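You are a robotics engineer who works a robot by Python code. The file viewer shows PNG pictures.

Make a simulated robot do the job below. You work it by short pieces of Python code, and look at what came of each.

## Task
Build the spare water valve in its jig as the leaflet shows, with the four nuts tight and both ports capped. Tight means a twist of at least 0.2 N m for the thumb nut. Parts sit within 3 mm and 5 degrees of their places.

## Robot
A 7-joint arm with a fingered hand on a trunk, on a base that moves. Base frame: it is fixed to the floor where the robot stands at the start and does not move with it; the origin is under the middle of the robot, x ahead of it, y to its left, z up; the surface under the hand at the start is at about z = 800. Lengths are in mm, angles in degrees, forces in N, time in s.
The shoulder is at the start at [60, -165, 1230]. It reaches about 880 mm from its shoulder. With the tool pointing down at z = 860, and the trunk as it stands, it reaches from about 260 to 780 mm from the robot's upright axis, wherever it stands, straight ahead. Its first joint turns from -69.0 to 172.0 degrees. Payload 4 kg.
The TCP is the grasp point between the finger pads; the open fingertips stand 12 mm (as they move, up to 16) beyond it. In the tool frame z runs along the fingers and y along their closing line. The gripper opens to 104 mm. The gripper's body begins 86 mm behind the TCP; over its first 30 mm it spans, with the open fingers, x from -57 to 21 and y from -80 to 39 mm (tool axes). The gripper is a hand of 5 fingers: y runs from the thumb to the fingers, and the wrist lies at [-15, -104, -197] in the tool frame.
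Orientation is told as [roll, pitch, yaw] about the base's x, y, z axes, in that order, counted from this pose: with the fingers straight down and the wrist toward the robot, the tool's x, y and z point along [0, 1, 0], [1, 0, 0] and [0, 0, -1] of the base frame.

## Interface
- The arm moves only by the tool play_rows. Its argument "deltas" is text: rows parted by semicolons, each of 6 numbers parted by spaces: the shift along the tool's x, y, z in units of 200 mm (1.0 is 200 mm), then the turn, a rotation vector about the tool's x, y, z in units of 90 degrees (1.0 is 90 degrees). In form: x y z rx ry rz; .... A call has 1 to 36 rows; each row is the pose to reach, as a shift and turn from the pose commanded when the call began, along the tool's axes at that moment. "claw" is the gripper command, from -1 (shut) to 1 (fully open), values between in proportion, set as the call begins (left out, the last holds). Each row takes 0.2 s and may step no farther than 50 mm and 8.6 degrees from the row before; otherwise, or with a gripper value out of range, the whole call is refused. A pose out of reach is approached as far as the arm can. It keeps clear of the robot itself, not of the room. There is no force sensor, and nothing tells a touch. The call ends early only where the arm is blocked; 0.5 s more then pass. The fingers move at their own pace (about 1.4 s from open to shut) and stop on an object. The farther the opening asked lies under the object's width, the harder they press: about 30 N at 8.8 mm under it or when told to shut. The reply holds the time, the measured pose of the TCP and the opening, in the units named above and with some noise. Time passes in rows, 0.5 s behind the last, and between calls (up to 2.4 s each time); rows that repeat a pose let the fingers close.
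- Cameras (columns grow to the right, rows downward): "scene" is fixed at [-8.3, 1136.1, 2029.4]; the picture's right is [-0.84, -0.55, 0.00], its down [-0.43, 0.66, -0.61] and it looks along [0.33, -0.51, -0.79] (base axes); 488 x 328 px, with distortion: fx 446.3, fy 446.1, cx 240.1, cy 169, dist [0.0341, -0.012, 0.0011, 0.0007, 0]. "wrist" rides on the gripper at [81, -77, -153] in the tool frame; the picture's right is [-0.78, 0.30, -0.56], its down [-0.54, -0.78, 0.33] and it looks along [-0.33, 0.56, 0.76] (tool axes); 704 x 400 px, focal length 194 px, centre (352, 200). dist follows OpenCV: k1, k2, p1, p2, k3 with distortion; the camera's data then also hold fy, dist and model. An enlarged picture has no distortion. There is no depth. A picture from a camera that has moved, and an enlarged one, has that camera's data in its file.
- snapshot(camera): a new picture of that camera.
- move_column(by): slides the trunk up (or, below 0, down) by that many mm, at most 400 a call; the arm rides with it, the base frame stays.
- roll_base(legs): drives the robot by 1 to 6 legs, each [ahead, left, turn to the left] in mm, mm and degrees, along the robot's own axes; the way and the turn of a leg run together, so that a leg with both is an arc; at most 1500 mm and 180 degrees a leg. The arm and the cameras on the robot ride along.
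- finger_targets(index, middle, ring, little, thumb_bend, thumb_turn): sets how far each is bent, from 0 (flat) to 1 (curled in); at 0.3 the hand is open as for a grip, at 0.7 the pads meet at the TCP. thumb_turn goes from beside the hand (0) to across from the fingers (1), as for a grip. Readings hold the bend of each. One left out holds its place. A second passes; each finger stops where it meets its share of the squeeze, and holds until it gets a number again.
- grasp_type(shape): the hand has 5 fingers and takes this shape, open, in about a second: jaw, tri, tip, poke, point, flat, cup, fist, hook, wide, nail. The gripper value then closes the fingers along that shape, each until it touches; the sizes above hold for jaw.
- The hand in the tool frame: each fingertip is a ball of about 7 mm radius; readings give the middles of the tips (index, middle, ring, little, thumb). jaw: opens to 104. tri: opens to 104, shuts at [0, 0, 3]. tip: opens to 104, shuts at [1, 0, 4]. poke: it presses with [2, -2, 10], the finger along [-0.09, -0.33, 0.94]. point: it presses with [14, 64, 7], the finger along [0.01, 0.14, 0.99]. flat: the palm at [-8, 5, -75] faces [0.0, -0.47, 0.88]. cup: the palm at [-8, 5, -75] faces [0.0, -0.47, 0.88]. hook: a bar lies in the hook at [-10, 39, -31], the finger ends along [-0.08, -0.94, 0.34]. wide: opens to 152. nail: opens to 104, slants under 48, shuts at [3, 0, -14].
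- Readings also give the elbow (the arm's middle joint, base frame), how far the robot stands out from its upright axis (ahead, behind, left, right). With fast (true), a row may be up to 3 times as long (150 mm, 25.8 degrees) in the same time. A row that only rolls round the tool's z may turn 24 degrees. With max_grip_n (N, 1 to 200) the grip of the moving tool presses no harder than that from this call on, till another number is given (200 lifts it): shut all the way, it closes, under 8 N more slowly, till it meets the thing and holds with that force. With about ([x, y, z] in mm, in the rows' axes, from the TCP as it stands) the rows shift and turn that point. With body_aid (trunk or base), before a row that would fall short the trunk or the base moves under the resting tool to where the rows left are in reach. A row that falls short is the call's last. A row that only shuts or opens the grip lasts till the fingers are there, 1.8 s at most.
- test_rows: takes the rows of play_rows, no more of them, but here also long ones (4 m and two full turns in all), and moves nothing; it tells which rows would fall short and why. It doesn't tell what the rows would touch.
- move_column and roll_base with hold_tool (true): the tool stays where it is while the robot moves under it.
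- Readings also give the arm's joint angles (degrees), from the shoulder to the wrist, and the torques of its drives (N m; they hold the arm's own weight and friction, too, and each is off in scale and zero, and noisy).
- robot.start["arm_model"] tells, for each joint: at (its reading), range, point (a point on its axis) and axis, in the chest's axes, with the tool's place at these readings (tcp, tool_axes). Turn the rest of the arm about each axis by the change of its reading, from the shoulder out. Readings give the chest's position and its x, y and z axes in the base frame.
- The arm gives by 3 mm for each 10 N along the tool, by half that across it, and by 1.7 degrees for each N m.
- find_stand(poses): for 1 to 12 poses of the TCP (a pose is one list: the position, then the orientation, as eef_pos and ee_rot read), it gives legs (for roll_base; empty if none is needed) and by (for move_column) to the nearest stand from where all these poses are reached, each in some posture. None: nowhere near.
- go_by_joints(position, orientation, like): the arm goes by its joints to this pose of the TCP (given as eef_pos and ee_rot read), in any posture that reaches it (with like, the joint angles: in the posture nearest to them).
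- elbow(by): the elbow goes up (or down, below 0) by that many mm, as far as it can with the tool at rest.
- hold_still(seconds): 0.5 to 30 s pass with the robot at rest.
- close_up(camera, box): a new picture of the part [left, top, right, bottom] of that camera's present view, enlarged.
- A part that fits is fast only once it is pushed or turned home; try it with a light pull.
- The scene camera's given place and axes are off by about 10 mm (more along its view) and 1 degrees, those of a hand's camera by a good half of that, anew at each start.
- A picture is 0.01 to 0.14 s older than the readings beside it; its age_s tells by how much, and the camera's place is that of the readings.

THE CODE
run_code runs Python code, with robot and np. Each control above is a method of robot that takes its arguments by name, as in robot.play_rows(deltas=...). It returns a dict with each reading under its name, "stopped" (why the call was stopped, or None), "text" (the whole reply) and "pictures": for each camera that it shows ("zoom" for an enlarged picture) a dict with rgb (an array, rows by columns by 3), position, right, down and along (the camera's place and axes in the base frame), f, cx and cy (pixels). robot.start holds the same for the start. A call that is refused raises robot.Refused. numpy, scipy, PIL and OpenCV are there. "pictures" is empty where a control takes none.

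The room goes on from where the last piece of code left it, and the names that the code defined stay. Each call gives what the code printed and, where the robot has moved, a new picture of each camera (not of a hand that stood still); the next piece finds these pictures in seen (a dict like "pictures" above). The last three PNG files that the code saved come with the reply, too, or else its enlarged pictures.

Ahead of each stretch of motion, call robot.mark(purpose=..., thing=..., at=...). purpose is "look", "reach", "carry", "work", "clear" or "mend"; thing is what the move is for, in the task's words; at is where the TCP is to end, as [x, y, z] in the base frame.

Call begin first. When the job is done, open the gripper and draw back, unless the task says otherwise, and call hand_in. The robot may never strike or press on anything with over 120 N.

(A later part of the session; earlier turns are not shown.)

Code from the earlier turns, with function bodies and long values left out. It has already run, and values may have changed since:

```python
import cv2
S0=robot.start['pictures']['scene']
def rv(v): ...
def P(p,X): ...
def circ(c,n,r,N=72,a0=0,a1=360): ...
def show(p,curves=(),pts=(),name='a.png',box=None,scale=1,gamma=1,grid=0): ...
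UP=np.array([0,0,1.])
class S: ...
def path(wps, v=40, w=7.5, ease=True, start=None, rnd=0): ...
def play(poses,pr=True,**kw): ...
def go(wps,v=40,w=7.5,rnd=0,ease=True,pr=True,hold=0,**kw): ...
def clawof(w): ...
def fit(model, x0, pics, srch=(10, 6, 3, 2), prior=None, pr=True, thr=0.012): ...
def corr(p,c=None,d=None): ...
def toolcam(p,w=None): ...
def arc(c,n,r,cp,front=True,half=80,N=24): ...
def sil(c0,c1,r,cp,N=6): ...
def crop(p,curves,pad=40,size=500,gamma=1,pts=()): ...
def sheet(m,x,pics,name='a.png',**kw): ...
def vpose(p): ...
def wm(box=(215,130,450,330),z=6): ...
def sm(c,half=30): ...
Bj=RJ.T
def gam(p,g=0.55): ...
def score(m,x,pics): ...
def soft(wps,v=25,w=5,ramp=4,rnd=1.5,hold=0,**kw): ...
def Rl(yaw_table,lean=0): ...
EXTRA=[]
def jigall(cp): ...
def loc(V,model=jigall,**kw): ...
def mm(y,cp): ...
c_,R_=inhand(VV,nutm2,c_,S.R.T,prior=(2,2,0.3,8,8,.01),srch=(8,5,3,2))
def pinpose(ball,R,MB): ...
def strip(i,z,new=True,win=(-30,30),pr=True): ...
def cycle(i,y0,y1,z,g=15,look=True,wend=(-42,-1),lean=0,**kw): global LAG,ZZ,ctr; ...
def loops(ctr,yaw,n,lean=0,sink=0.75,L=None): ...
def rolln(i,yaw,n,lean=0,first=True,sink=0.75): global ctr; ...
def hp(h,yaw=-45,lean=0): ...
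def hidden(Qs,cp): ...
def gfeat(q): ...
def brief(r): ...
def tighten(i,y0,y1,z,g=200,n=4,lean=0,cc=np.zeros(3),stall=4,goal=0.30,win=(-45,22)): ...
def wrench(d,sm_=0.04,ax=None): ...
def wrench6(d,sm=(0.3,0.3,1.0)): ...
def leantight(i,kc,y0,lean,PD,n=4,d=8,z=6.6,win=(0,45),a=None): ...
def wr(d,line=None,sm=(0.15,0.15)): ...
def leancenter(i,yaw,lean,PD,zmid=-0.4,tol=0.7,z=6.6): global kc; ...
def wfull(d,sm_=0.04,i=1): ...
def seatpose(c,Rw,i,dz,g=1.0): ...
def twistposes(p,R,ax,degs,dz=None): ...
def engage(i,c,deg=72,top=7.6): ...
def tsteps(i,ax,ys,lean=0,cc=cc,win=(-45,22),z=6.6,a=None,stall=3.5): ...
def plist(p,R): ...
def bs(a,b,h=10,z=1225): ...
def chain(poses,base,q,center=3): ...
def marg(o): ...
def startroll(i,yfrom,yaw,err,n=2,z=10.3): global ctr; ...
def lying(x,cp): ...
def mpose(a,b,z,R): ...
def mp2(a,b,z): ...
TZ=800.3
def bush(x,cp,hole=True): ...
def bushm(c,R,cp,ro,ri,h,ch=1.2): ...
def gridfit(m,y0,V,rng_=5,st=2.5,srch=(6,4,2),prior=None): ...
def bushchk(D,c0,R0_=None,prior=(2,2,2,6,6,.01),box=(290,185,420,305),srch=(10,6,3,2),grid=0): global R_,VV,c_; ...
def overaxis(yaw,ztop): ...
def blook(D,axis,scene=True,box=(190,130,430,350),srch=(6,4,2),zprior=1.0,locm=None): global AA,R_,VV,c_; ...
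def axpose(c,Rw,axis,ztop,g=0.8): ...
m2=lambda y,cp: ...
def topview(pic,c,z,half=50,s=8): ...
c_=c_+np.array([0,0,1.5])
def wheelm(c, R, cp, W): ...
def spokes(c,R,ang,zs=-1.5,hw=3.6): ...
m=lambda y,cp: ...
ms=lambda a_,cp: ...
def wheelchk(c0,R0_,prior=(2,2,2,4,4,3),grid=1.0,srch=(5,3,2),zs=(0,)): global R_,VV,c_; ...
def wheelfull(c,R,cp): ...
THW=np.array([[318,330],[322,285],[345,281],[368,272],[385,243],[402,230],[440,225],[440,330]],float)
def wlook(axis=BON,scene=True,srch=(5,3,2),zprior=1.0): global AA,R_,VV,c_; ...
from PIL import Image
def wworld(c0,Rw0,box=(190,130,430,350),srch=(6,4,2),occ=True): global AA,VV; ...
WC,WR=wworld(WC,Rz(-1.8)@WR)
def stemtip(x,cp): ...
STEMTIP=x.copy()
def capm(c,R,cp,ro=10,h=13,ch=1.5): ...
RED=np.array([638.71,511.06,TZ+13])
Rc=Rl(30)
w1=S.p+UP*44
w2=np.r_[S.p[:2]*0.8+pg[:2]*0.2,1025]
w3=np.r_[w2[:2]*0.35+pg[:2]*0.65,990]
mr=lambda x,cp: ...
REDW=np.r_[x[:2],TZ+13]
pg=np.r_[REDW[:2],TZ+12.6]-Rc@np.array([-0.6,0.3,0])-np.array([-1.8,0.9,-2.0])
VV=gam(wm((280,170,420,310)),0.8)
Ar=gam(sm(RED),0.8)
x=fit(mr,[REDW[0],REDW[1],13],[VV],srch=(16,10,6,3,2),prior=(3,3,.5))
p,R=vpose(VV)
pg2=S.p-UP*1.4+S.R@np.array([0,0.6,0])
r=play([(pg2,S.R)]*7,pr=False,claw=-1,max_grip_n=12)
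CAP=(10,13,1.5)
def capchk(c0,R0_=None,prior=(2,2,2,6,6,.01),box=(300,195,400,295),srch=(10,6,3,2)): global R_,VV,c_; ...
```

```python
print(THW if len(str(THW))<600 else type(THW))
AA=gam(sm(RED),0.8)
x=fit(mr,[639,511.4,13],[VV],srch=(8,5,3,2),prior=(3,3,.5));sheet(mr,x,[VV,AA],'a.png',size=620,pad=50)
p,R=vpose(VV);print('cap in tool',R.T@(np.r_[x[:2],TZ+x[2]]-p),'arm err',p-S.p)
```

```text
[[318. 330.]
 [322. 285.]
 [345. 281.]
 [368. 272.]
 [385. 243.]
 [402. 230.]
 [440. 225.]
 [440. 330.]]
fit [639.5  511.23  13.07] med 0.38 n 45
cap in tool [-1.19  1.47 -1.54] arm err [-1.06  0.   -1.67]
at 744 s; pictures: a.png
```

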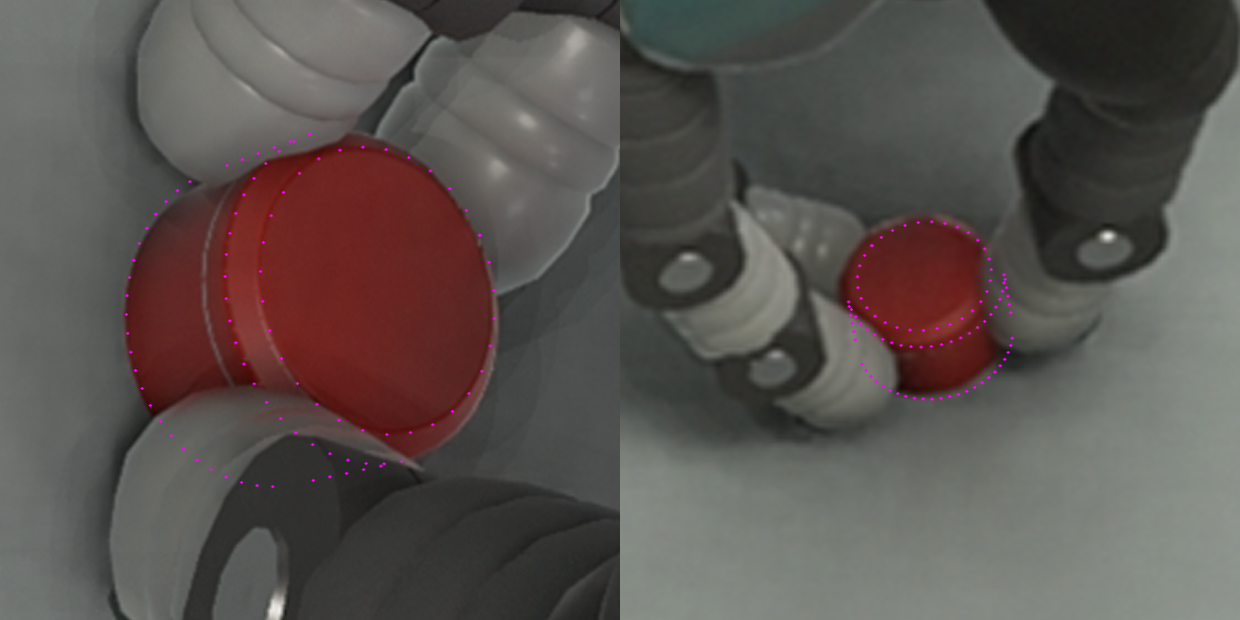

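```python
c_=np.array([-1.19,1.47,-1.54]);R_=S.R.T.copy()
robot.mark(purpose='carry',thing='red cap',at=(S.p+UP*30).tolist())
r=soft([(S.p+UP*30,S.R)],v=9,ramp=2,pr=False);brief(r)
VV=gam(wm((300,195,400,295)),0.75);T=toolcam(VV)
m=lambda x,cp:capm(x[:3],rv(x[3:6])@R_,cp,*CAP)
x=np.r_[c_,0,0,0]
Image.fromarray(crop(T,m(x,T['position']),size=700,pad=80,gamma=0.85)).save('a.png')
print(VV['cx'],VV['cy'],VV['f'],VV['rgb'].shape);Image.fromarray(VV['rgb']).save('b.png')
```

```text
745.8 None yaw 29.9 pos [ 0.6  0.8 -3.4] w 10.0 F,twist [-1.  -0.4  1.3] -0.038 [7.7, 11.1, 3.6] [-9.0, 13.2, 3.3] [-0.2, -13.5, 3.0]
312.0 30.0 1165.8000000000002 (600, 600, 3)
at 746 s; pictures: scene, wrist, a.png, b.png
```

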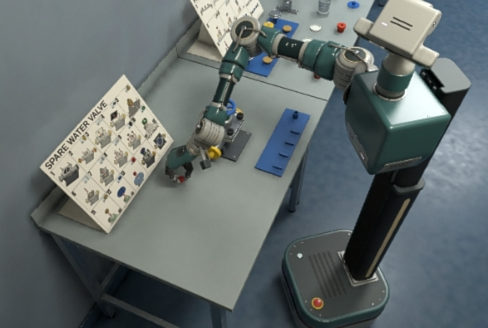

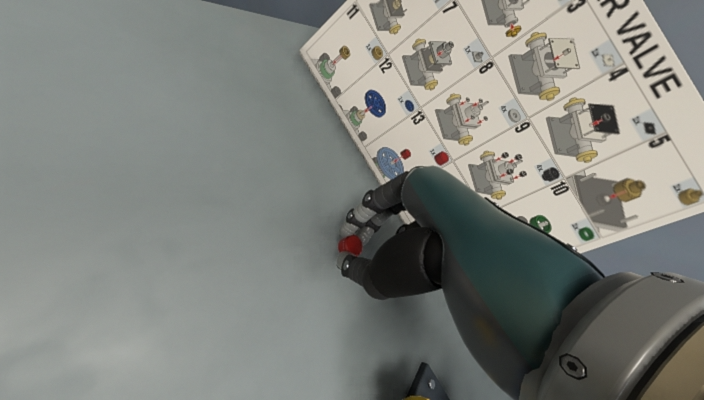

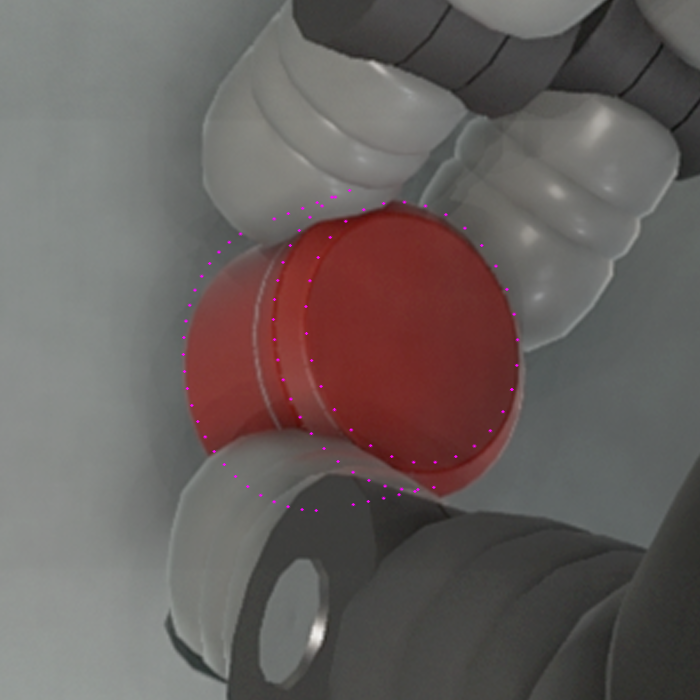

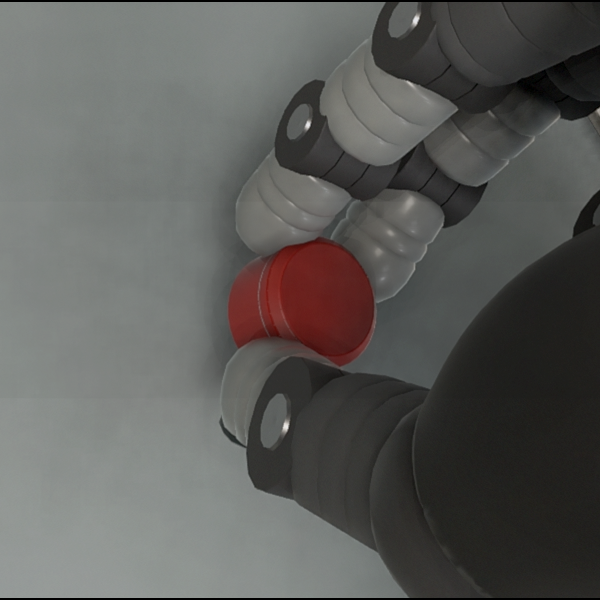

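```python
PTH=np.array([(215,420),(220,350),(253,331),(300,333),(348,364),(430,385),(430,600),(215,600)])/6+[300,195]
PIX=np.array([(228,200),(230,245),(262,263),(290,250),(324,243),(345,200)])/6+[300,195]
def capmask(V):
    m=np.ones(V['rgb'].shape[:2],np.uint8)
    for poly in (PTH,PIX):
        uv=(poly-[352,200])/194.3*V['f']+[V['cx'],V['cy']];cv2.fillPoly(m,[uv.astype(np.int32)],0)
    V['mask']=m;return V
def capm2(c,R,cp,ro=10,h=13,ch=1.5):
    ez=R[:,2];b=c-ez*h
    return [arc(c,ez,ro-ch,cp,True,115,32),circ(c-ez*ch,ez,ro,48),arc(b,ez,ro,cp,True,75,24)]+sil(c-ez*(ch+0.5),b+ez*0.5,ro,cp,5)
def capchk(c0,R0_,prior=(2,2,1,5,5,.01),box=(300,195,400,295),srch=(4,3,2,2),new=True):
    global c_,R_,VV
    if new: VV=gam(wm(box),0.75)
    T=capmask(toolcam(VV));m=lambda x,cp:capm2(x[:3],rv(x[3:6])@R0_,cp,*CAP)
    x=fit(m,np.r_[c0,0,0,0],[T],srch=srch,prior=prior,pr=False,thr=0.008);c_,R_=x[:3],rv(x[3:6])@R0_
    print('in hand',c_,'tilt',np.degrees(Bj@S.R@R_[:,2])[:2],round(fit.med,2),fit.n)
    Image.fromarray(crop(T,m(x,T['position']),size=700,pad=40,gamma=0.85)).save('a.png')
capchk(np.array([-1.5,0.9,-1.5]),S.R.T,new=False)
AA=gam(sm(RED+UP*27),0.8);p,R=vpose(VV)
m=lambda x,cp:capm2(x[:3],R@R_,cp,*CAP)
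sheet(m,p+R@c_,[AA],'b.png',size=620,pad=40)
```

```text
in hand [-2.36  1.37  0.17] tilt [0.28 1.55] 0.18 53
at 746 s; pictures: a.png, b.png
```

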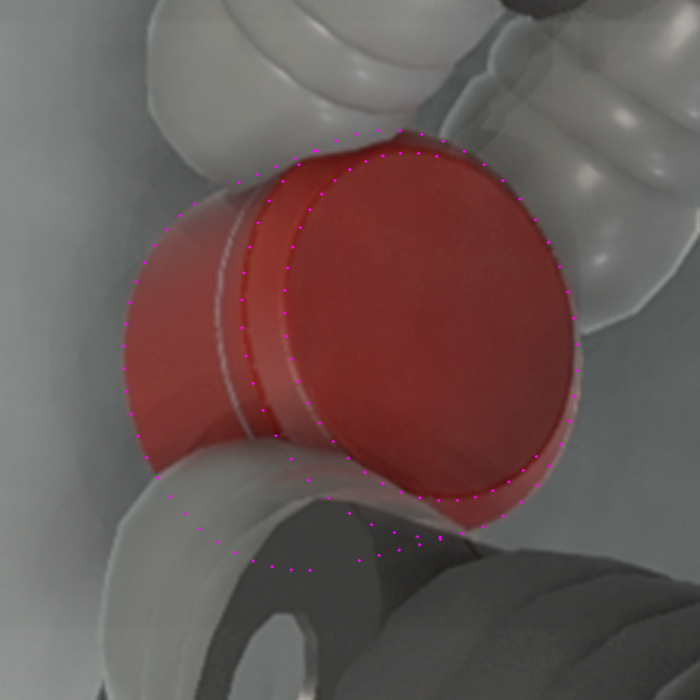

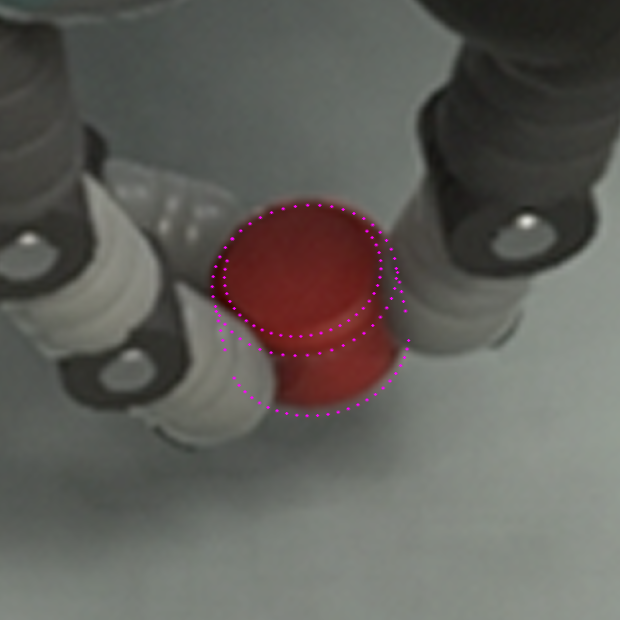

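```python
c_=np.array([-1.8,1.1,-0.8]);AX=STEMTIP[:3].copy()
pe=np.r_[AX[:2],AX[2]+13+11]-S.R@c_
p0=S.p.copy();mix=lambda f,z:np.r_[p0[:2]*(1-f)+pe[:2]*f,z]
wps=[(mix(0.05,920),S.R),(mix(0.45,1012),S.R),(mix(0.85,1034),S.R),(pe+UP*8,S.R),(pe,S.R)]
robot.mark(purpose='carry',thing='red cap',at=pe.tolist())
r=soft(wps,v=28,ramp=4,rnd=1.0,pr=False);brief(r)
def caplook(srch=(4,3,2,2),zprior=1.5,box=(190,130,430,350)):
    global c_,R_,VV,AA
    VV=gam(wm(box),0.7);p,R=vpose(VV)
    EXTRA.append((WC[:2],44,WC[2]-9,WC[2]+1));cv=loc(VV,lambda cp:jigall(cp)[:4]+jigall(cp)[5:]);EXTRA.pop();p,R=vpose(VV)
    wv=wheelfull(WC,WR,corr(VV)['position']);show(VV,cv+wv,name='b.png',scale=0.6)
    capmask(VV);c0=p+R@c_;Ra=R@R_;AA=gam(sm(c0),0.7)
    m=lambda x,cp:capm2(x[:3],rv([x[3],x[4],0])@Ra,cp,*CAP)
    x=fit(m,np.r_[c0,0,0],[VV,AA],srch=srch,prior=(1,1,zprior,3,3),thr=0.008);c=x[:3];Rw=rv([x[3],x[4],0])@Ra;ez=Rw[:,2]
    sheet(lambda x,cp:m(x,cp)+stemtip(STEMTIP,cp)[:2],x,[VV,AA],'a.png',size=620,pad=40)
    c_=R.T@(c-p);R_=R.T@Rw;b=c-ez*13;ax=np.r_[AX[:2],0]
    print('top',Bj@(c-ax),'bottom',Bj@(b-ax),'tilt',np.degrees(Bj@ez)[:2],'in hand',c_,'arm err',Bj@(p-S.p));return c,Rw
c,Rw=caplook()
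```

```text
749.5 None yaw 30.0 pos [ 0.5  0.2 -2.2] w 10.0 F,twist [ 0.7 -0.  -0.5] 0.034 [7.7, 11.1, 3.6] [-9.0, 13.2, 3.3] [-0.2, -13.5, 3.0]
Traceback (most recent call last):
  File "code112", line 32, in loc
    cv=vis(model(corr(V)['position']),V);locate(V,lambda cp:cv,**kw);return cv
           ~~~~~^^^^^^^^^^^^^^^^^^^^^
  File "code321", line 10, in <lambda>
    EXTRA.append((WC[:2],44,WC[2]-9,WC[2]+1));cv=loc(VV,lambda cp:jigall(cp)[:4]+jigall(cp)[5:]);EXTRA.pop();p,R=vpose(VV)
                                                                  ~~~~~~^^^^
  File "code112", line 30, in jigall
    return bolts()+wheelc()+capm2(PORTL-tt*9,tt,cp)+capm2(PORTR+tt*9,-tt,cp)+tops(FREE)+boxm(c,BONR,cp,52,52,0,N=18)+[arc(c+ez*h1,ez,r1-3,cp,True,110,30),circ(c+ez*h2,ez,r2-1.5,30)]
                            ~~~~~^^^^^^^^^^^^^^^^^^
  File "code320", line 9, in capm2
    ez=R[:,2];b=c-ez*h
       ~^^^^^
IndexError: too many indices for array: array is 1-dimensional, but 2 were indexed
at 750 s; pictures: scene, wrist, 4409_zoom.png, 4410_zoom.png, 4411_zoom.png
```

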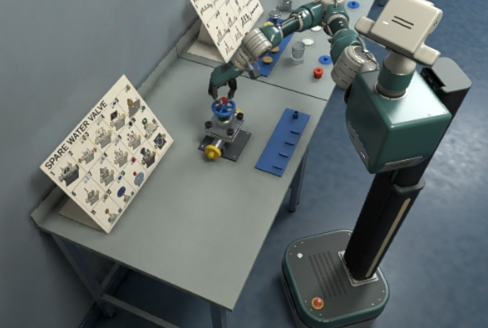

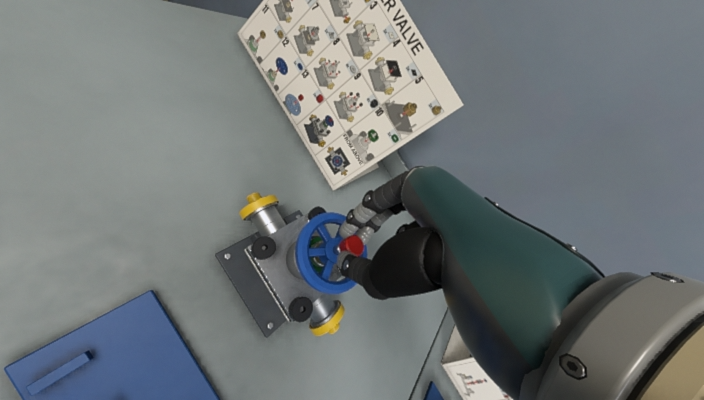

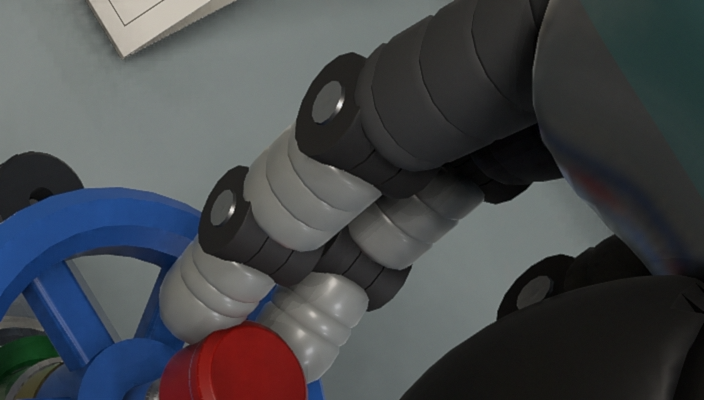

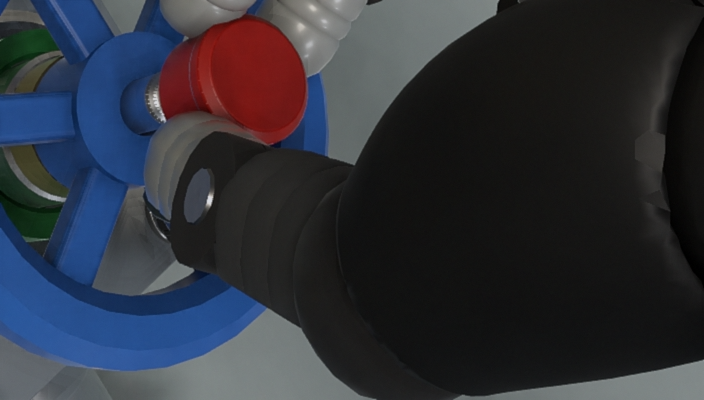

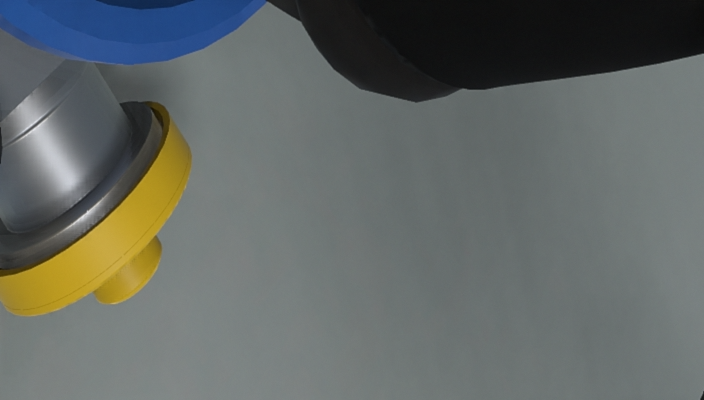

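```python
import linecache,re
if len(EXTRA) and EXTRA[-1][1]==44: EXTRA.pop()
redm2=capm2;redm=capm
hits=[]
for k in list(linecache.cache):
    if re.fullmatch(r'code\d+',k):
        ls=linecache.cache[k][2]
        for i,l in enumerate(ls):
            if re.match(r'def (capm2|capm|capchk|caplook|capmask)\(',l) or re.search(r'(^|;|\s)(CAP|AX|RED|WC|WR)\s*=[^=]',l): hits.append((k,i,l.strip()[:140]))
for h in hits: print(h)
Image.fromarray(S.w['rgb']).save('w.png')
```

```text
('code15', 10, 'def capm(c,ax,cp,R=28.5,h=11,r=10,H=26):')
('code21', 9, 'def capm2(c,ax,cp):')
('code32', 8, 'def capm(c,ax,cp,R=28.5,h=11,r=10,H=26):')
('code37', 8, 'def capm(c,ax,cp,R=28.5,h=11,r=10,H=26):')
('code313', 10, "x=fit(mr,[X['red'][0],X['red'][1],12.5,10],[Vr,Ar],srch=(12,8,4,2),prior=(3,3,1,1));sheet(mr,x,[Vr,Ar],'b.png',size=560,pad=30);RED=x.copy()")
('code314', 3, 'def capm(c,R,cp,ro=10,h=13,ch=1.5):')
('code315', 0, 'RED=np.array([638.71,511.06,TZ+13]);Rc=Rl(30)')
('code317', 3, 'CAP=(10,13,1.5)')
('code317', 4, 'def capchk(c0,R0_=None,prior=(2,2,2,6,6,.01),box=(300,195,400,295),srch=(10,6,3,2)):')
('code320', 2, 'def capmask(V):')
('code320', 7, 'def capm2(c,R,cp,ro=10,h=13,ch=1.5):')
('code320', 10, 'def capchk(c0,R0_,prior=(2,2,1,5,5,.01),box=(300,195,400,295),srch=(4,3,2,2),new=True):')
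('code321', 0, 'c_=np.array([-1.8,1.1,-0.8]);AX=STEMTIP[:3].copy()')
('code321', 6, 'def caplook(srch=(4,3,2,2),zprior=1.5,box=(190,130,430,350)):')
at 750 s; pictures: w.png
```

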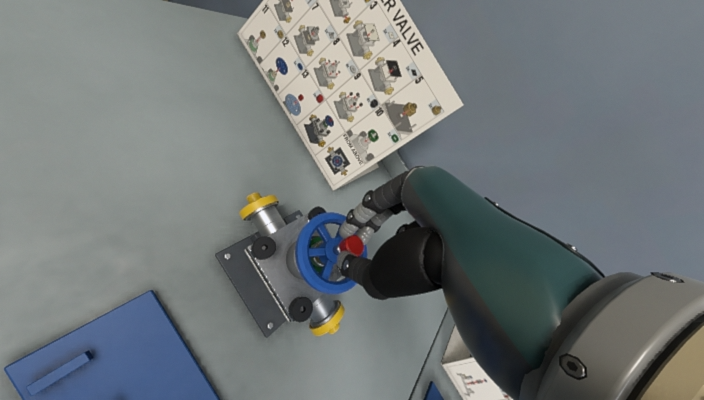

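```python
def restore(cell,i):
    ls=linecache.cache[cell][2];j=i+1
    while j<len(ls) and ls[j].startswith((' ','\t')): j+=1
    src=''.join(ls[i:j]);print(src);exec(src,globals())
restore('code21',9);restore('code37',8)
def caplook(srch=(4,3,2,2),zprior=1.5,box=(190,130,430,350)):
    global c_,R_,VV,AA
    VV=gam(wm(box),0.7);p,R=vpose(VV)
    EXTRA.append((WC[:2],44,WC[2]-9,WC[2]+1))
    try: cv=loc(VV,lambda cp:jigall(cp)[:4]+jigall(cp)[5:])
    finally: EXTRA.pop()
    p,R=vpose(VV)
    wv=wheelfull(WC,WR,corr(VV)['position']);show(VV,cv+wv,name='b.png',scale=0.7)
    capmask(VV);c0=p+R@c_;Ra=R@R_;AA=gam(sm(c0),0.7)
    m=lambda x,cp:redm2(x[:3],rv([x[3],x[4],0])@Ra,cp,*CAP)
    x=fit(m,np.r_[c0,0,0],[VV,AA],srch=srch,prior=(1,1,zprior,3,3),thr=0.008);c=x[:3];Rw=rv([x[3],x[4],0])@Ra;ez=Rw[:,2]
    sheet(lambda x,cp:m(x,cp)+stemtip(STEMTIP,cp)[:2]+[circ(WC,UP,12.94,40)],x,[VV,AA],'a.png',size=620,pad=30)
    c_=R.T@(c-p);R_=R.T@Rw;b=c-ez*13;ax=np.r_[AX[:2],0]
    print('top',Bj@(c-ax),'bottom',Bj@(b-ax),'tilt',np.degrees(Bj@ez)[:2],'in hand',c_,'arm err',Bj@(p-S.p));return c,Rw
c,Rw=caplook()
```

```text
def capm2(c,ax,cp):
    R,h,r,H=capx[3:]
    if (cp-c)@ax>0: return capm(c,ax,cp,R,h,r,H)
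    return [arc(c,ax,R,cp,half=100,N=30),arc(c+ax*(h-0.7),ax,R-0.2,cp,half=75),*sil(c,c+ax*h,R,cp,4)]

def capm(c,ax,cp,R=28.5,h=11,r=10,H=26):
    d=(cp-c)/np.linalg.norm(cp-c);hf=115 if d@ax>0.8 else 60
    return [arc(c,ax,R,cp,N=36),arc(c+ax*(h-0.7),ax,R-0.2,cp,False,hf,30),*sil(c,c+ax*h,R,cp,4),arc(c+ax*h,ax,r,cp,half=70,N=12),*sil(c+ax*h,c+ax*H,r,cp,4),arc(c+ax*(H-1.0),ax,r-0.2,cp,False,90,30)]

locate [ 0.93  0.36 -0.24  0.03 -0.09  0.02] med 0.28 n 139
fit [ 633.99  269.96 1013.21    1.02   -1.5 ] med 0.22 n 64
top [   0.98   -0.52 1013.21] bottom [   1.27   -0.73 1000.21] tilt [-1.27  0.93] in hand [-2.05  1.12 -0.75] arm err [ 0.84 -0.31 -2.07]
at 750 s; pictures: b.png, a.png
```

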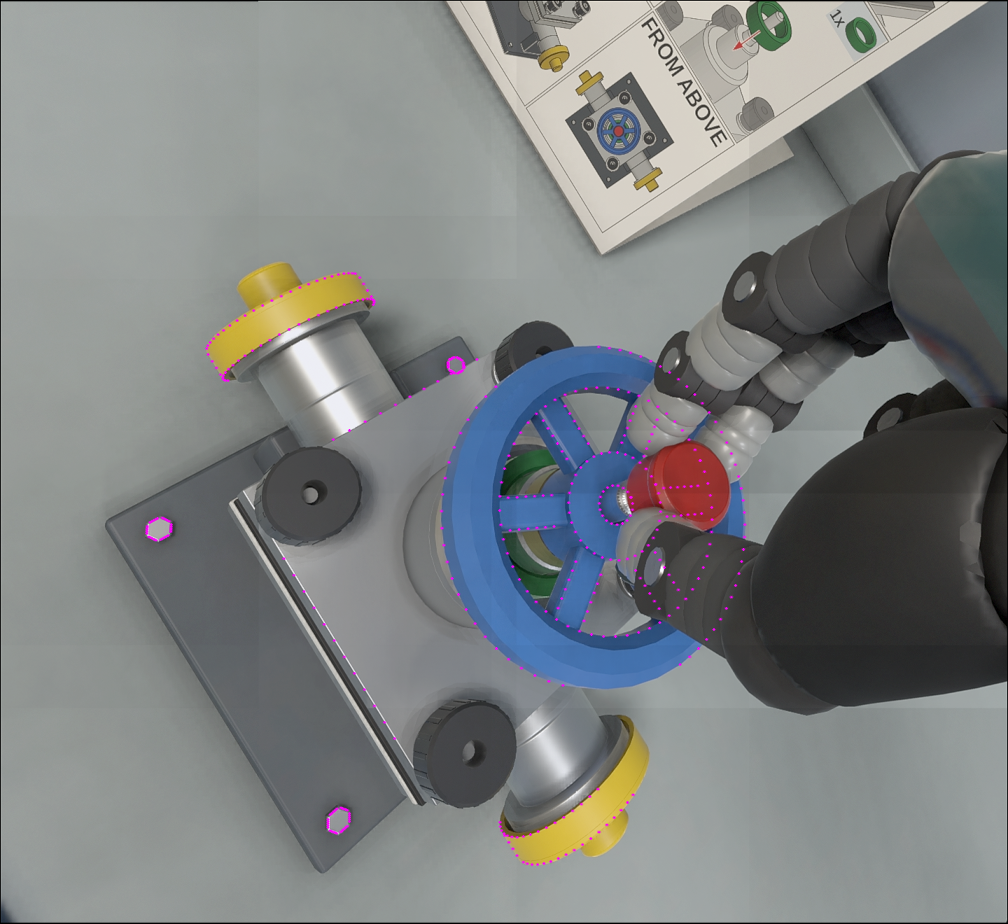

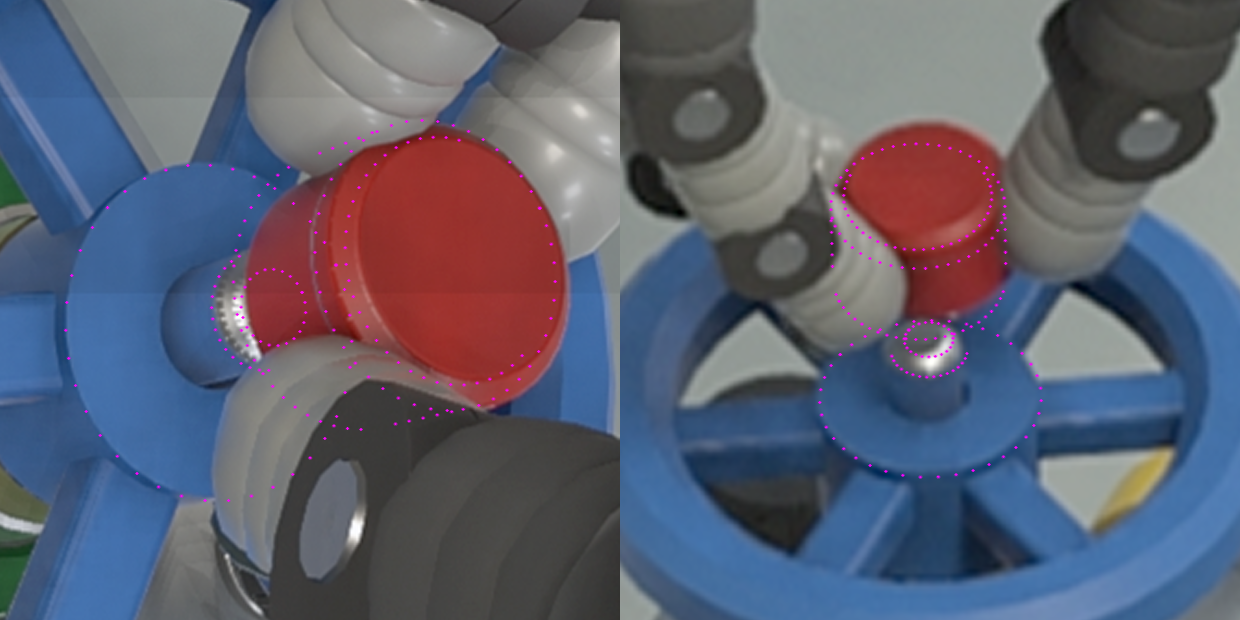

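```python
def capfit(c0,Ra,ds=(-4,-2,0,2,4,6),srch=(6,4,3,2,2)):
    global c_,R_
    p,R=vpose(VV);T=corr(VV);ray=(T['position']-c0);ray/=np.linalg.norm(ray)
    m=lambda x,cp:redm2(x[:3],rv([x[3],x[4],0])@Ra,cp,*CAP);res=[]
    for d in ds:
      for e in (0,1.2):
        x=fit(m,np.r_[c0+ray*d+UP*e,0,0],[VV,AA],srch=srch,prior=(3,3,3,3,3),thr=0.008,pr=False);res.append((score(m,x,[VV,AA]),x,fit.med,fit.n))
    res.sort(key=lambda t:-t[0])
    for t in res[:5]: print(round(t[0],3),t[1],round(t[2],2),t[3])
    x=res[0][1];c=x[:3];Rw=rv([x[3],x[4],0])@Ra;ez=Rw[:,2]
    sheet(lambda x,cp:m(x,cp)+stemtip(STEMTIP,cp)[:2]+[circ(WC,UP,12.94,40)],x,[VV,AA],'a.png',size=620,pad=30)
    c_=R.T@(c-p);R_=R.T@Rw;b=c-ez*13;ax=np.r_[AX[:2],0]
    print('top',Bj@(c-ax),'bottom',Bj@(b-ax),'tilt',np.degrees(Bj@ez)[:2],'in hand',c_,'arm err',Bj@(p-S.p));return c,Rw
c,Rw=capfit(c,np.eye(3))
```

```text
0.326 [ 633.93  269.83 1014.77   -6.48    1.76] 0.31 108
0.319 [ 633.93  269.83 1014.77   -6.49    1.82] 0.26 94
0.317 [ 634.02  269.82 1014.65   -6.53    1.67] 0.46 112
0.311 [ 634.18  269.77 1014.41   -6.26    1.63] 0.46 110
0.303 [ 633.89  269.84 1014.83   -6.48    1.77] 0.3 97
top [   0.9    -0.64 1014.77] bottom [   0.25   -2.01 1001.86] tilt [2.87 6.05] in hand [-2.11  0.99 -2.31] arm err [ 0.84 -0.31 -2.07]
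at 750 s; pictures: a.png
```

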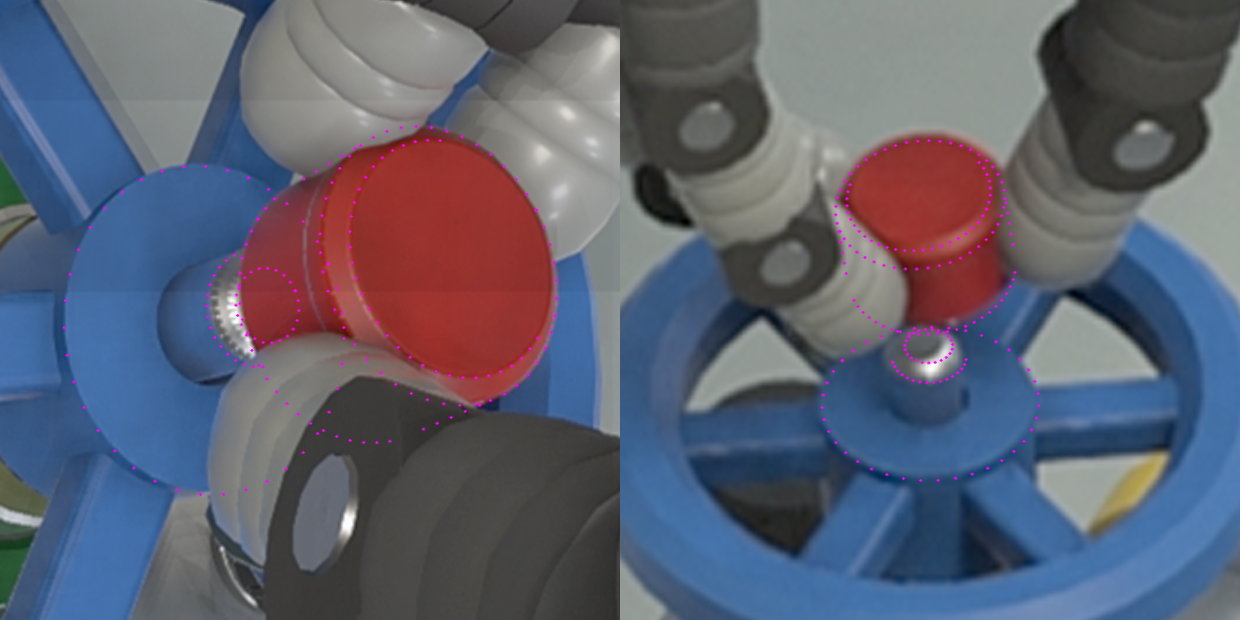

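```python
V2=gam(wm((300,195,400,295)),0.75);T=capmask(toolcam(V2))
m=lambda x,cp:redm2(x[:3],rv(x[3:6])@S.R.T,cp,*CAP)
for z0 in (-4,-2.5,-1,0.5):
    c0=np.array([-2.11,0.99,-2.31]);ray=(T['position']-c0);ray/=ray[2];c0=c0+ray*(z0+2.31)
    x=fit(m,np.r_[c0,0,0,0],[T],srch=(4,3,2,2),prior=(2,2,.3,8,8,.01),pr=False,thr=0.008)
    print(z0,x[:3],'tilt',np.degrees(Bj@S.R@(rv(x[3:6])@S.R.T)[:,2])[:2],round(fit.med,3),fit.n,round(score(m,x,[T]),3))
    if z0==-2.5: Image.fromarray(crop(T,m(x,T['position']),size=700,pad=40,gamma=0.85)).save('a.png')
u,v=P(S0,c-UP*12)[0]
Z=robot.close_up(camera='scene',box=[u-20,v-14,u+20,v+14])['pictures']['zoom'];Image.fromarray(Z['rgb']).resize((1220,820),Image.BICUBIC).save('b.png')
```

```text
-4 [-1.13  0.22 -3.98] tilt [3.71 5.44] 0.135 41 0.265
-2.5 [-2.    0.89 -2.5 ] tilt [2.92 5.81] 0.1 55 0.356
-1 [-2.91  1.51 -1.09] tilt [2.55 4.56] 0.296 56 0.351
0.5 [-2.36  1.13 -1.93] tilt [2.61 5.38] 0.181 56 0.363
at 750 s; pictures: a.png, b.png
```

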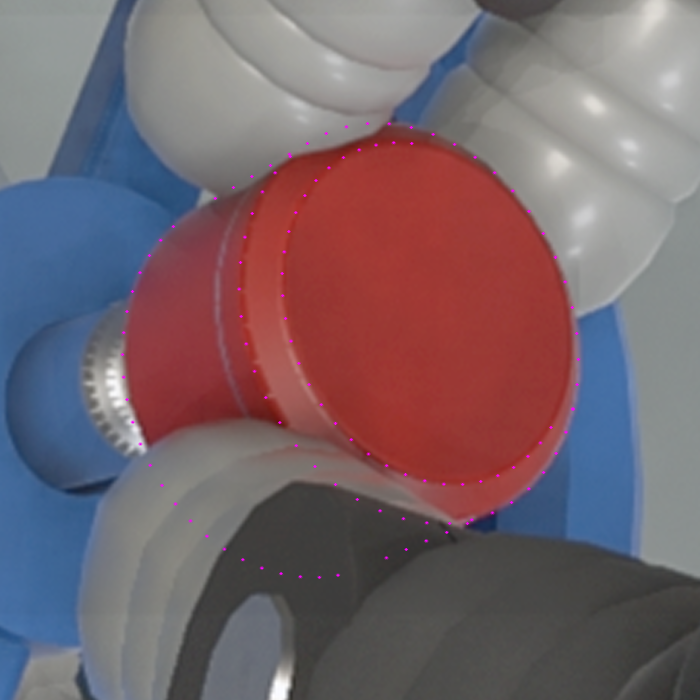

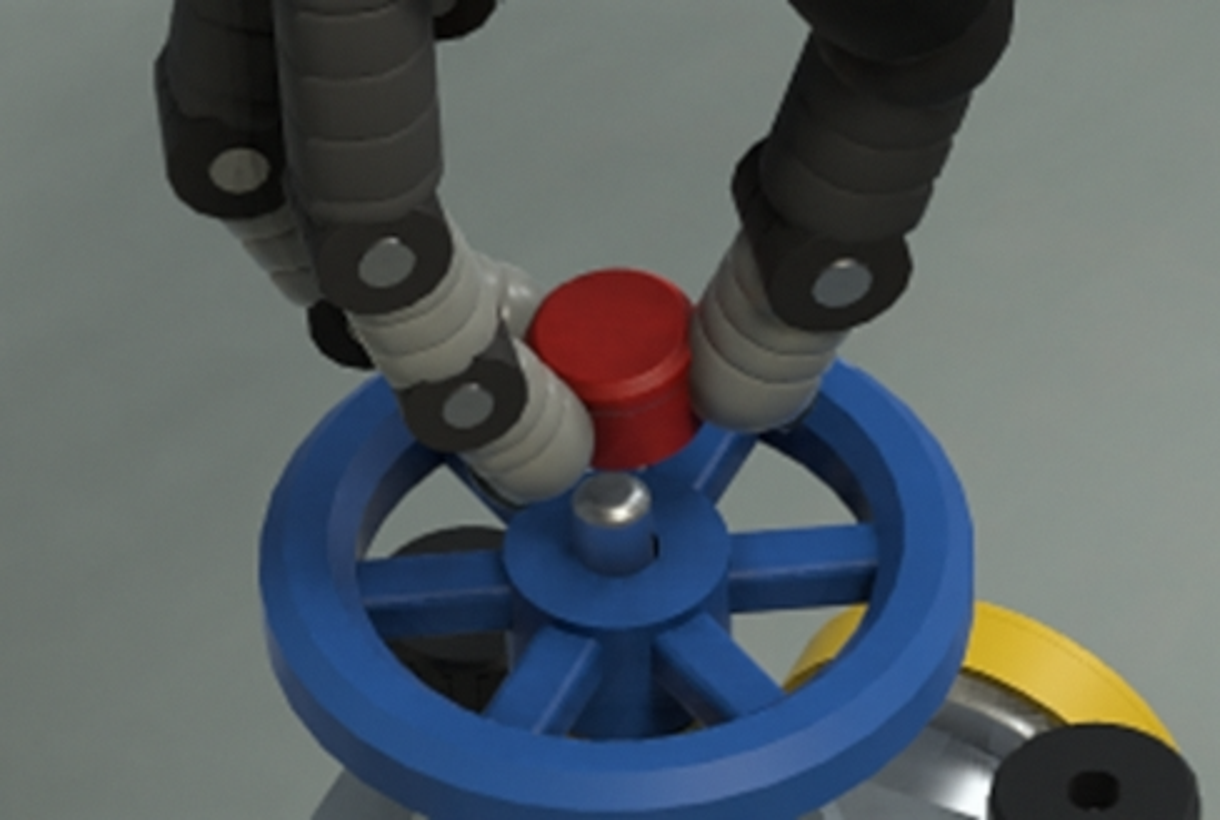

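```python
c=c+Bj.T@np.array([-0.25,-0.2,0.7])
p,R=vpose(VV);c_=R.T@(c-p)
pn,Rn=axpose(c,Rw,AX+Bj.T@np.array([0,0.2,0]),AX[2]+13+2.0,g=0.8)
robot.mark(purpose='carry',thing='red cap',at=pn.tolist())
r=soft([(pn,Rn)],v=4,w=2,ramp=2,pr=False);brief(r)
def capsee(box=(190,130,430,350),ds=(-2,0,2)):
    global VV,AA
    VV=gam(wm(box),0.7)
    EXTRA.append((WC[:2],44,WC[2]-9,WC[2]+1))
    try: cv=loc(VV,lambda cp:jigall(cp)[:4]+jigall(cp)[5:])
    finally: EXTRA.pop()
    p,R=vpose(VV);capmask(VV);c0=p+R@c_;AA=gam(sm(c0),0.7)
    out=capfit(c0,R@R_,ds=ds)
    u,v=P(S0,c0-UP*12)[0]
    Z=robot.close_up(camera='scene',box=[u-20,v-14,u+20,v+14])['pictures']['zoom'];Image.fromarray(Z['rgb']).resize((976,656),Image.BICUBIC).save('b.png')
    return out
c,Rw=capsee()
```

```text
750.8 None yaw 29.8 pos [ 0.9 -1.8 -1.6] w 8.4 F,twist [ 0.4  0.1 -0.5] -0.07 [8.4, 10.2, 3.6] [-9.0, 13.2, 3.3] [-1.1, -14.0, 2.8]
locate [-0.39  0.24 -0.39  0.02 -0.03 -0.05] med 0.21 n 127
0.369 [ 632.25  270.2  1007.55    0.44    1.26] 0.32 113
0.357 [ 632.26  270.22 1007.55    0.25    1.22] 0.35 116
0.349 [ 632.28  270.21 1007.52    0.35    1.24] 0.32 109
0.348 [ 632.29  270.21 1007.51    0.6     1.23] 0.3 107
0.339 [ 632.06  270.24 1007.54    0.15   -0.36] 0.36 103
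top [  -0.68    0.02 1007.55] bottom [ -1.08  -0.11 994.55] tilt [1.72 0.58] in hand [-1.93  0.18 -3.27] arm err [ 0.7  -0.43 -1.09]
at 751 s; pictures: scene, wrist, a.png, b.png
```

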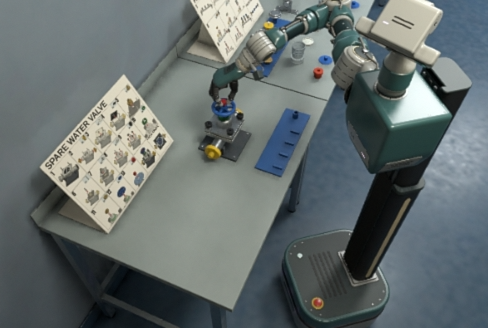

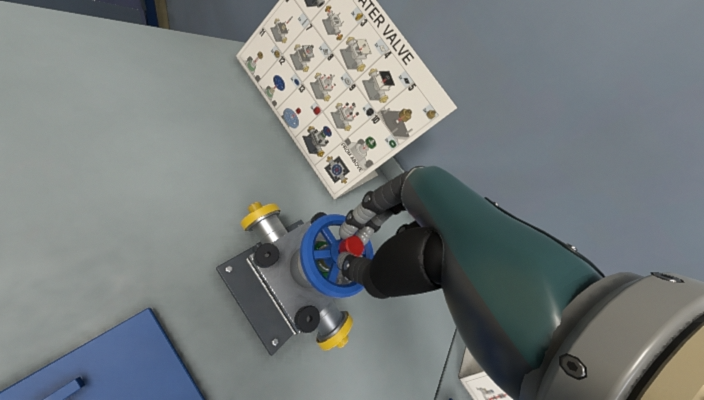

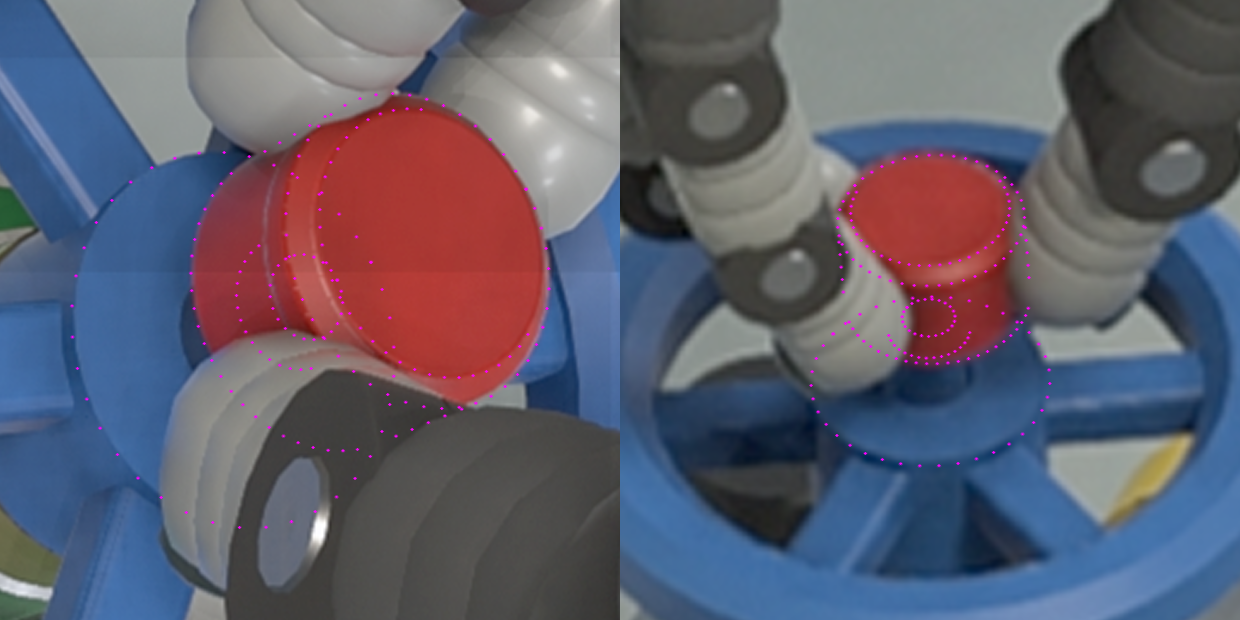

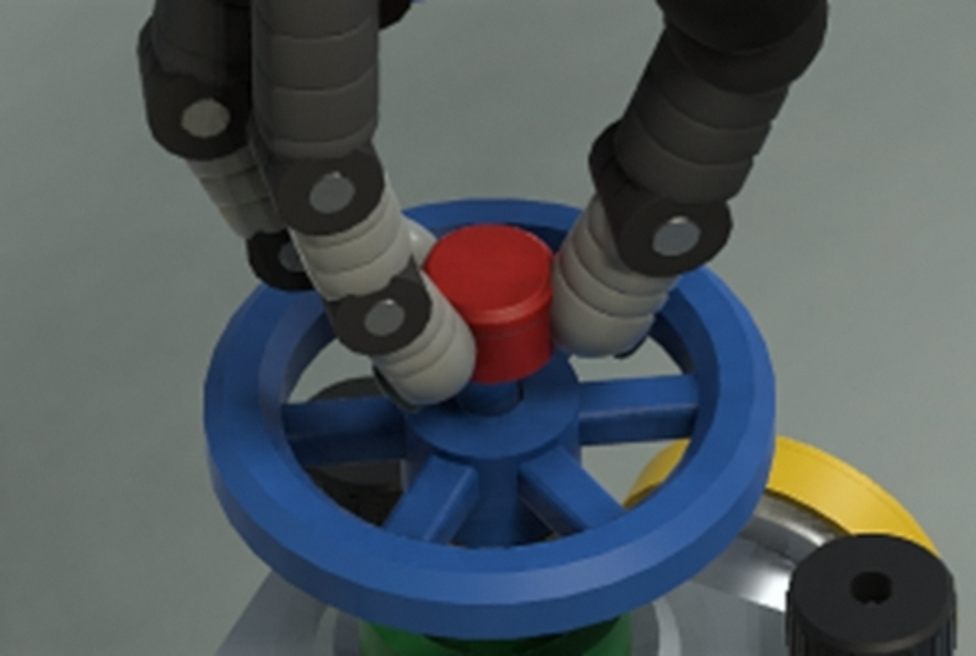

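```python
pa,Ra_=axpose(c,Rw,AX,AX[2]+13+1.0,g=0.5)
pb=pa-UP*8.5
robot.mark(purpose='carry',thing='red cap',at=pb.tolist())
r=soft([(pa,Ra_),(pb,Ra_)],v=2.5,w=2,ramp=2,rnd=0.5,pr=False);brief(r)
c,Rw=capsee()
```

```text
752.5 None yaw 29.8 pos [-0.6  0.  -2.4] w 8.5 F,twist [ 0.   0.2 -0.1] -0.002 [8.4, 10.2, 3.6] [-9.0, 13.2, 3.3] [0.5, -14.6, 2.7]
locate [ 0.82 -0.42  0.46 -0.04 -0.06  0.03] med 0.26 n 124
0.339 [632.09 270.9  996.97  -0.69  -0.04] 0.4 103
0.326 [632.12 270.89 996.96  -0.79  -0.27] 0.35 93
0.323 [632.05 270.89 997.01  -0.54  -0.23] 0.45 108
0.314 [632.12 270.87 997.    -0.7    0.  ] 0.39 102
0.299 [631.95 270.97 996.9   -1.21  -1.36] 0.4 94
top [ -0.72   0.74 996.97] bottom [ -0.95   0.53 983.98] tilt [0.98 0.91] in hand [-1.89  0.09 -3.5 ] arm err [ 0.09  0.34 -1.17]
at 753 s; pictures: scene, wrist, a.png, b.png
```

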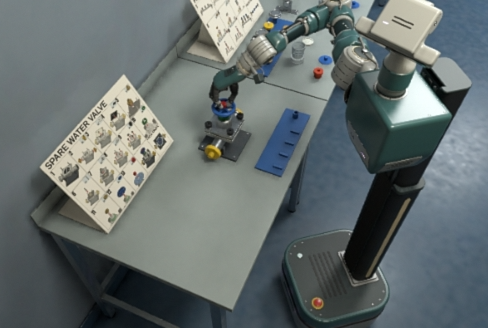

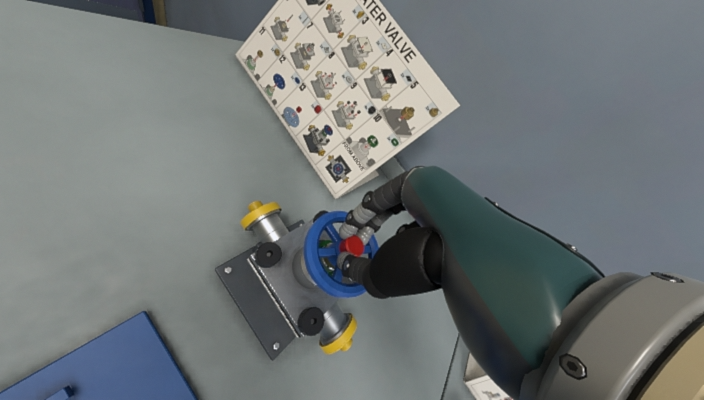

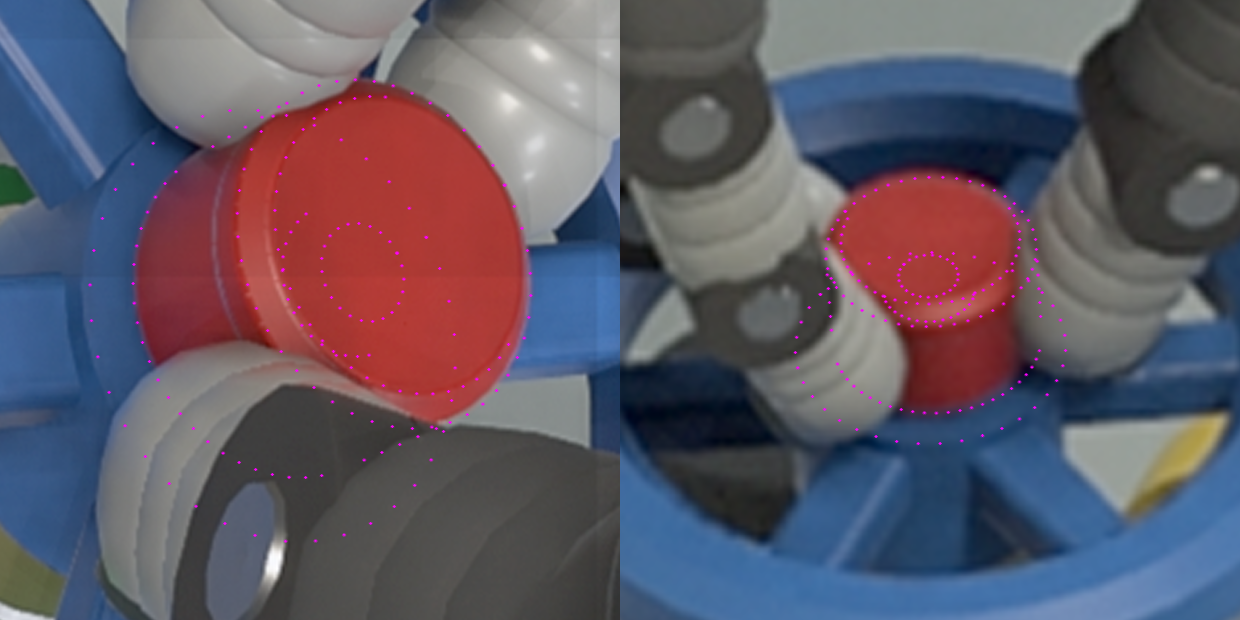

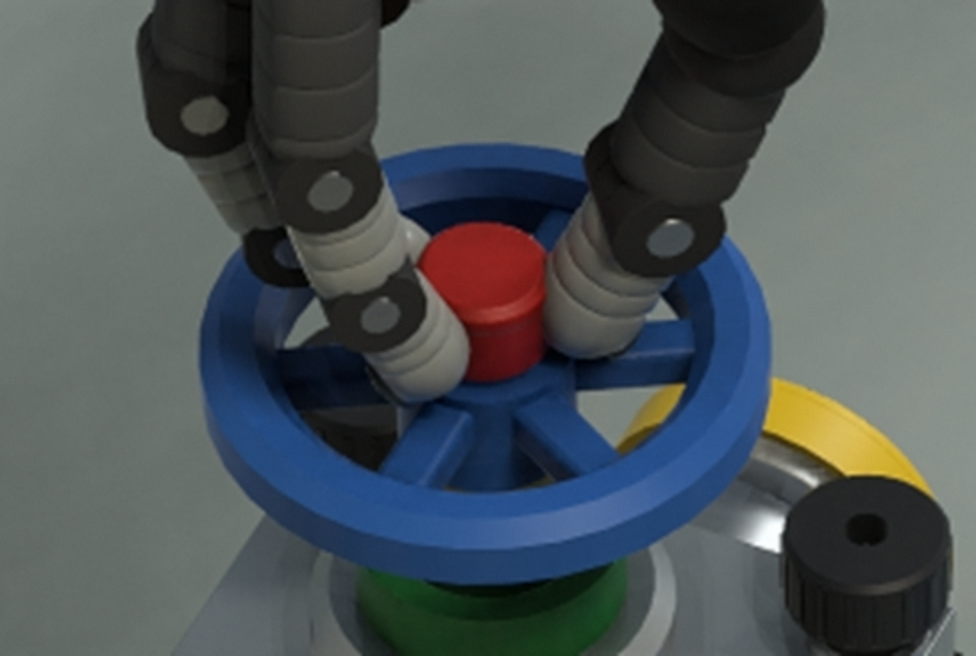

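```python
Rc=Rl(30)
pn=np.r_[AX[:2],c[2]]-Rc@np.array([-1.0,0.3,0.3])+UP*1.0
robot.mark(purpose='reach',thing='red cap',at=pn.tolist())
r=play([(S.p,S.R)]*2+path([(pn,Rc)],2,2,False),pr=False,claw=clawof(27));brief(r)
c_=Rc.T@(np.r_[AX[:2],c[2]-1]-pn);R_=Rc.T.copy()
VV=gam(wm((190,130,430,350)),0.7)
EXTRA.append((WC[:2],44,WC[2]-9,WC[2]+1))
try: cv=loc(VV,lambda cp:jigall(cp)[:4]+jigall(cp)[5:])
finally: EXTRA.pop()
AA=gam(sm(c),0.7)
c,Rw=capfit(np.r_[AX[:2],995.0],np.eye(3),ds=(-1.5,0,1.5))
u,v=P(S0,c-UP*12)[0]
Z=robot.close_up(camera='scene',box=[u-20,v-14,u+20,v+14])['pictures']['zoom'];Image.fromarray(Z['rgb']).resize((976,656),Image.BICUBIC).save('b.png')
```

```text
755.2 None yaw 30.1 pos [-0.5  1.2  0.5] w 28.1 F,twist [-0.1  0.2 -0.2] 0.029 [9.4, 21.4, 4.8] [-8.0, 21.2, 3.3] [-0.9, -22.5, 3.4]
locate [-0.18  0.1  -0.44 -0.   -0.08  0.03] med 0.3 n 145
0.548 [632.79 270.39 995.92   1.06   0.72] 0.2 154
0.539 [632.57 270.48 996.09   0.33  -0.29] 0.24 157
0.531 [632.57 270.46 996.11   0.54  -0.22] 0.21 152
0.518 [632.78 270.39 995.96   0.81   0.67] 0.22 146
0.516 [632.78 270.39 995.97   0.97   0.66] 0.18 138
top [ -0.12   0.11 995.92] bottom [ -0.24   0.37 982.92] tilt [ 0.52 -1.17] in hand [-0.74 -0.65  1.39] arm err [ 0.84  0.36 -0.96]
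at 755 s; pictures: scene, wrist, a.png, b.png
```

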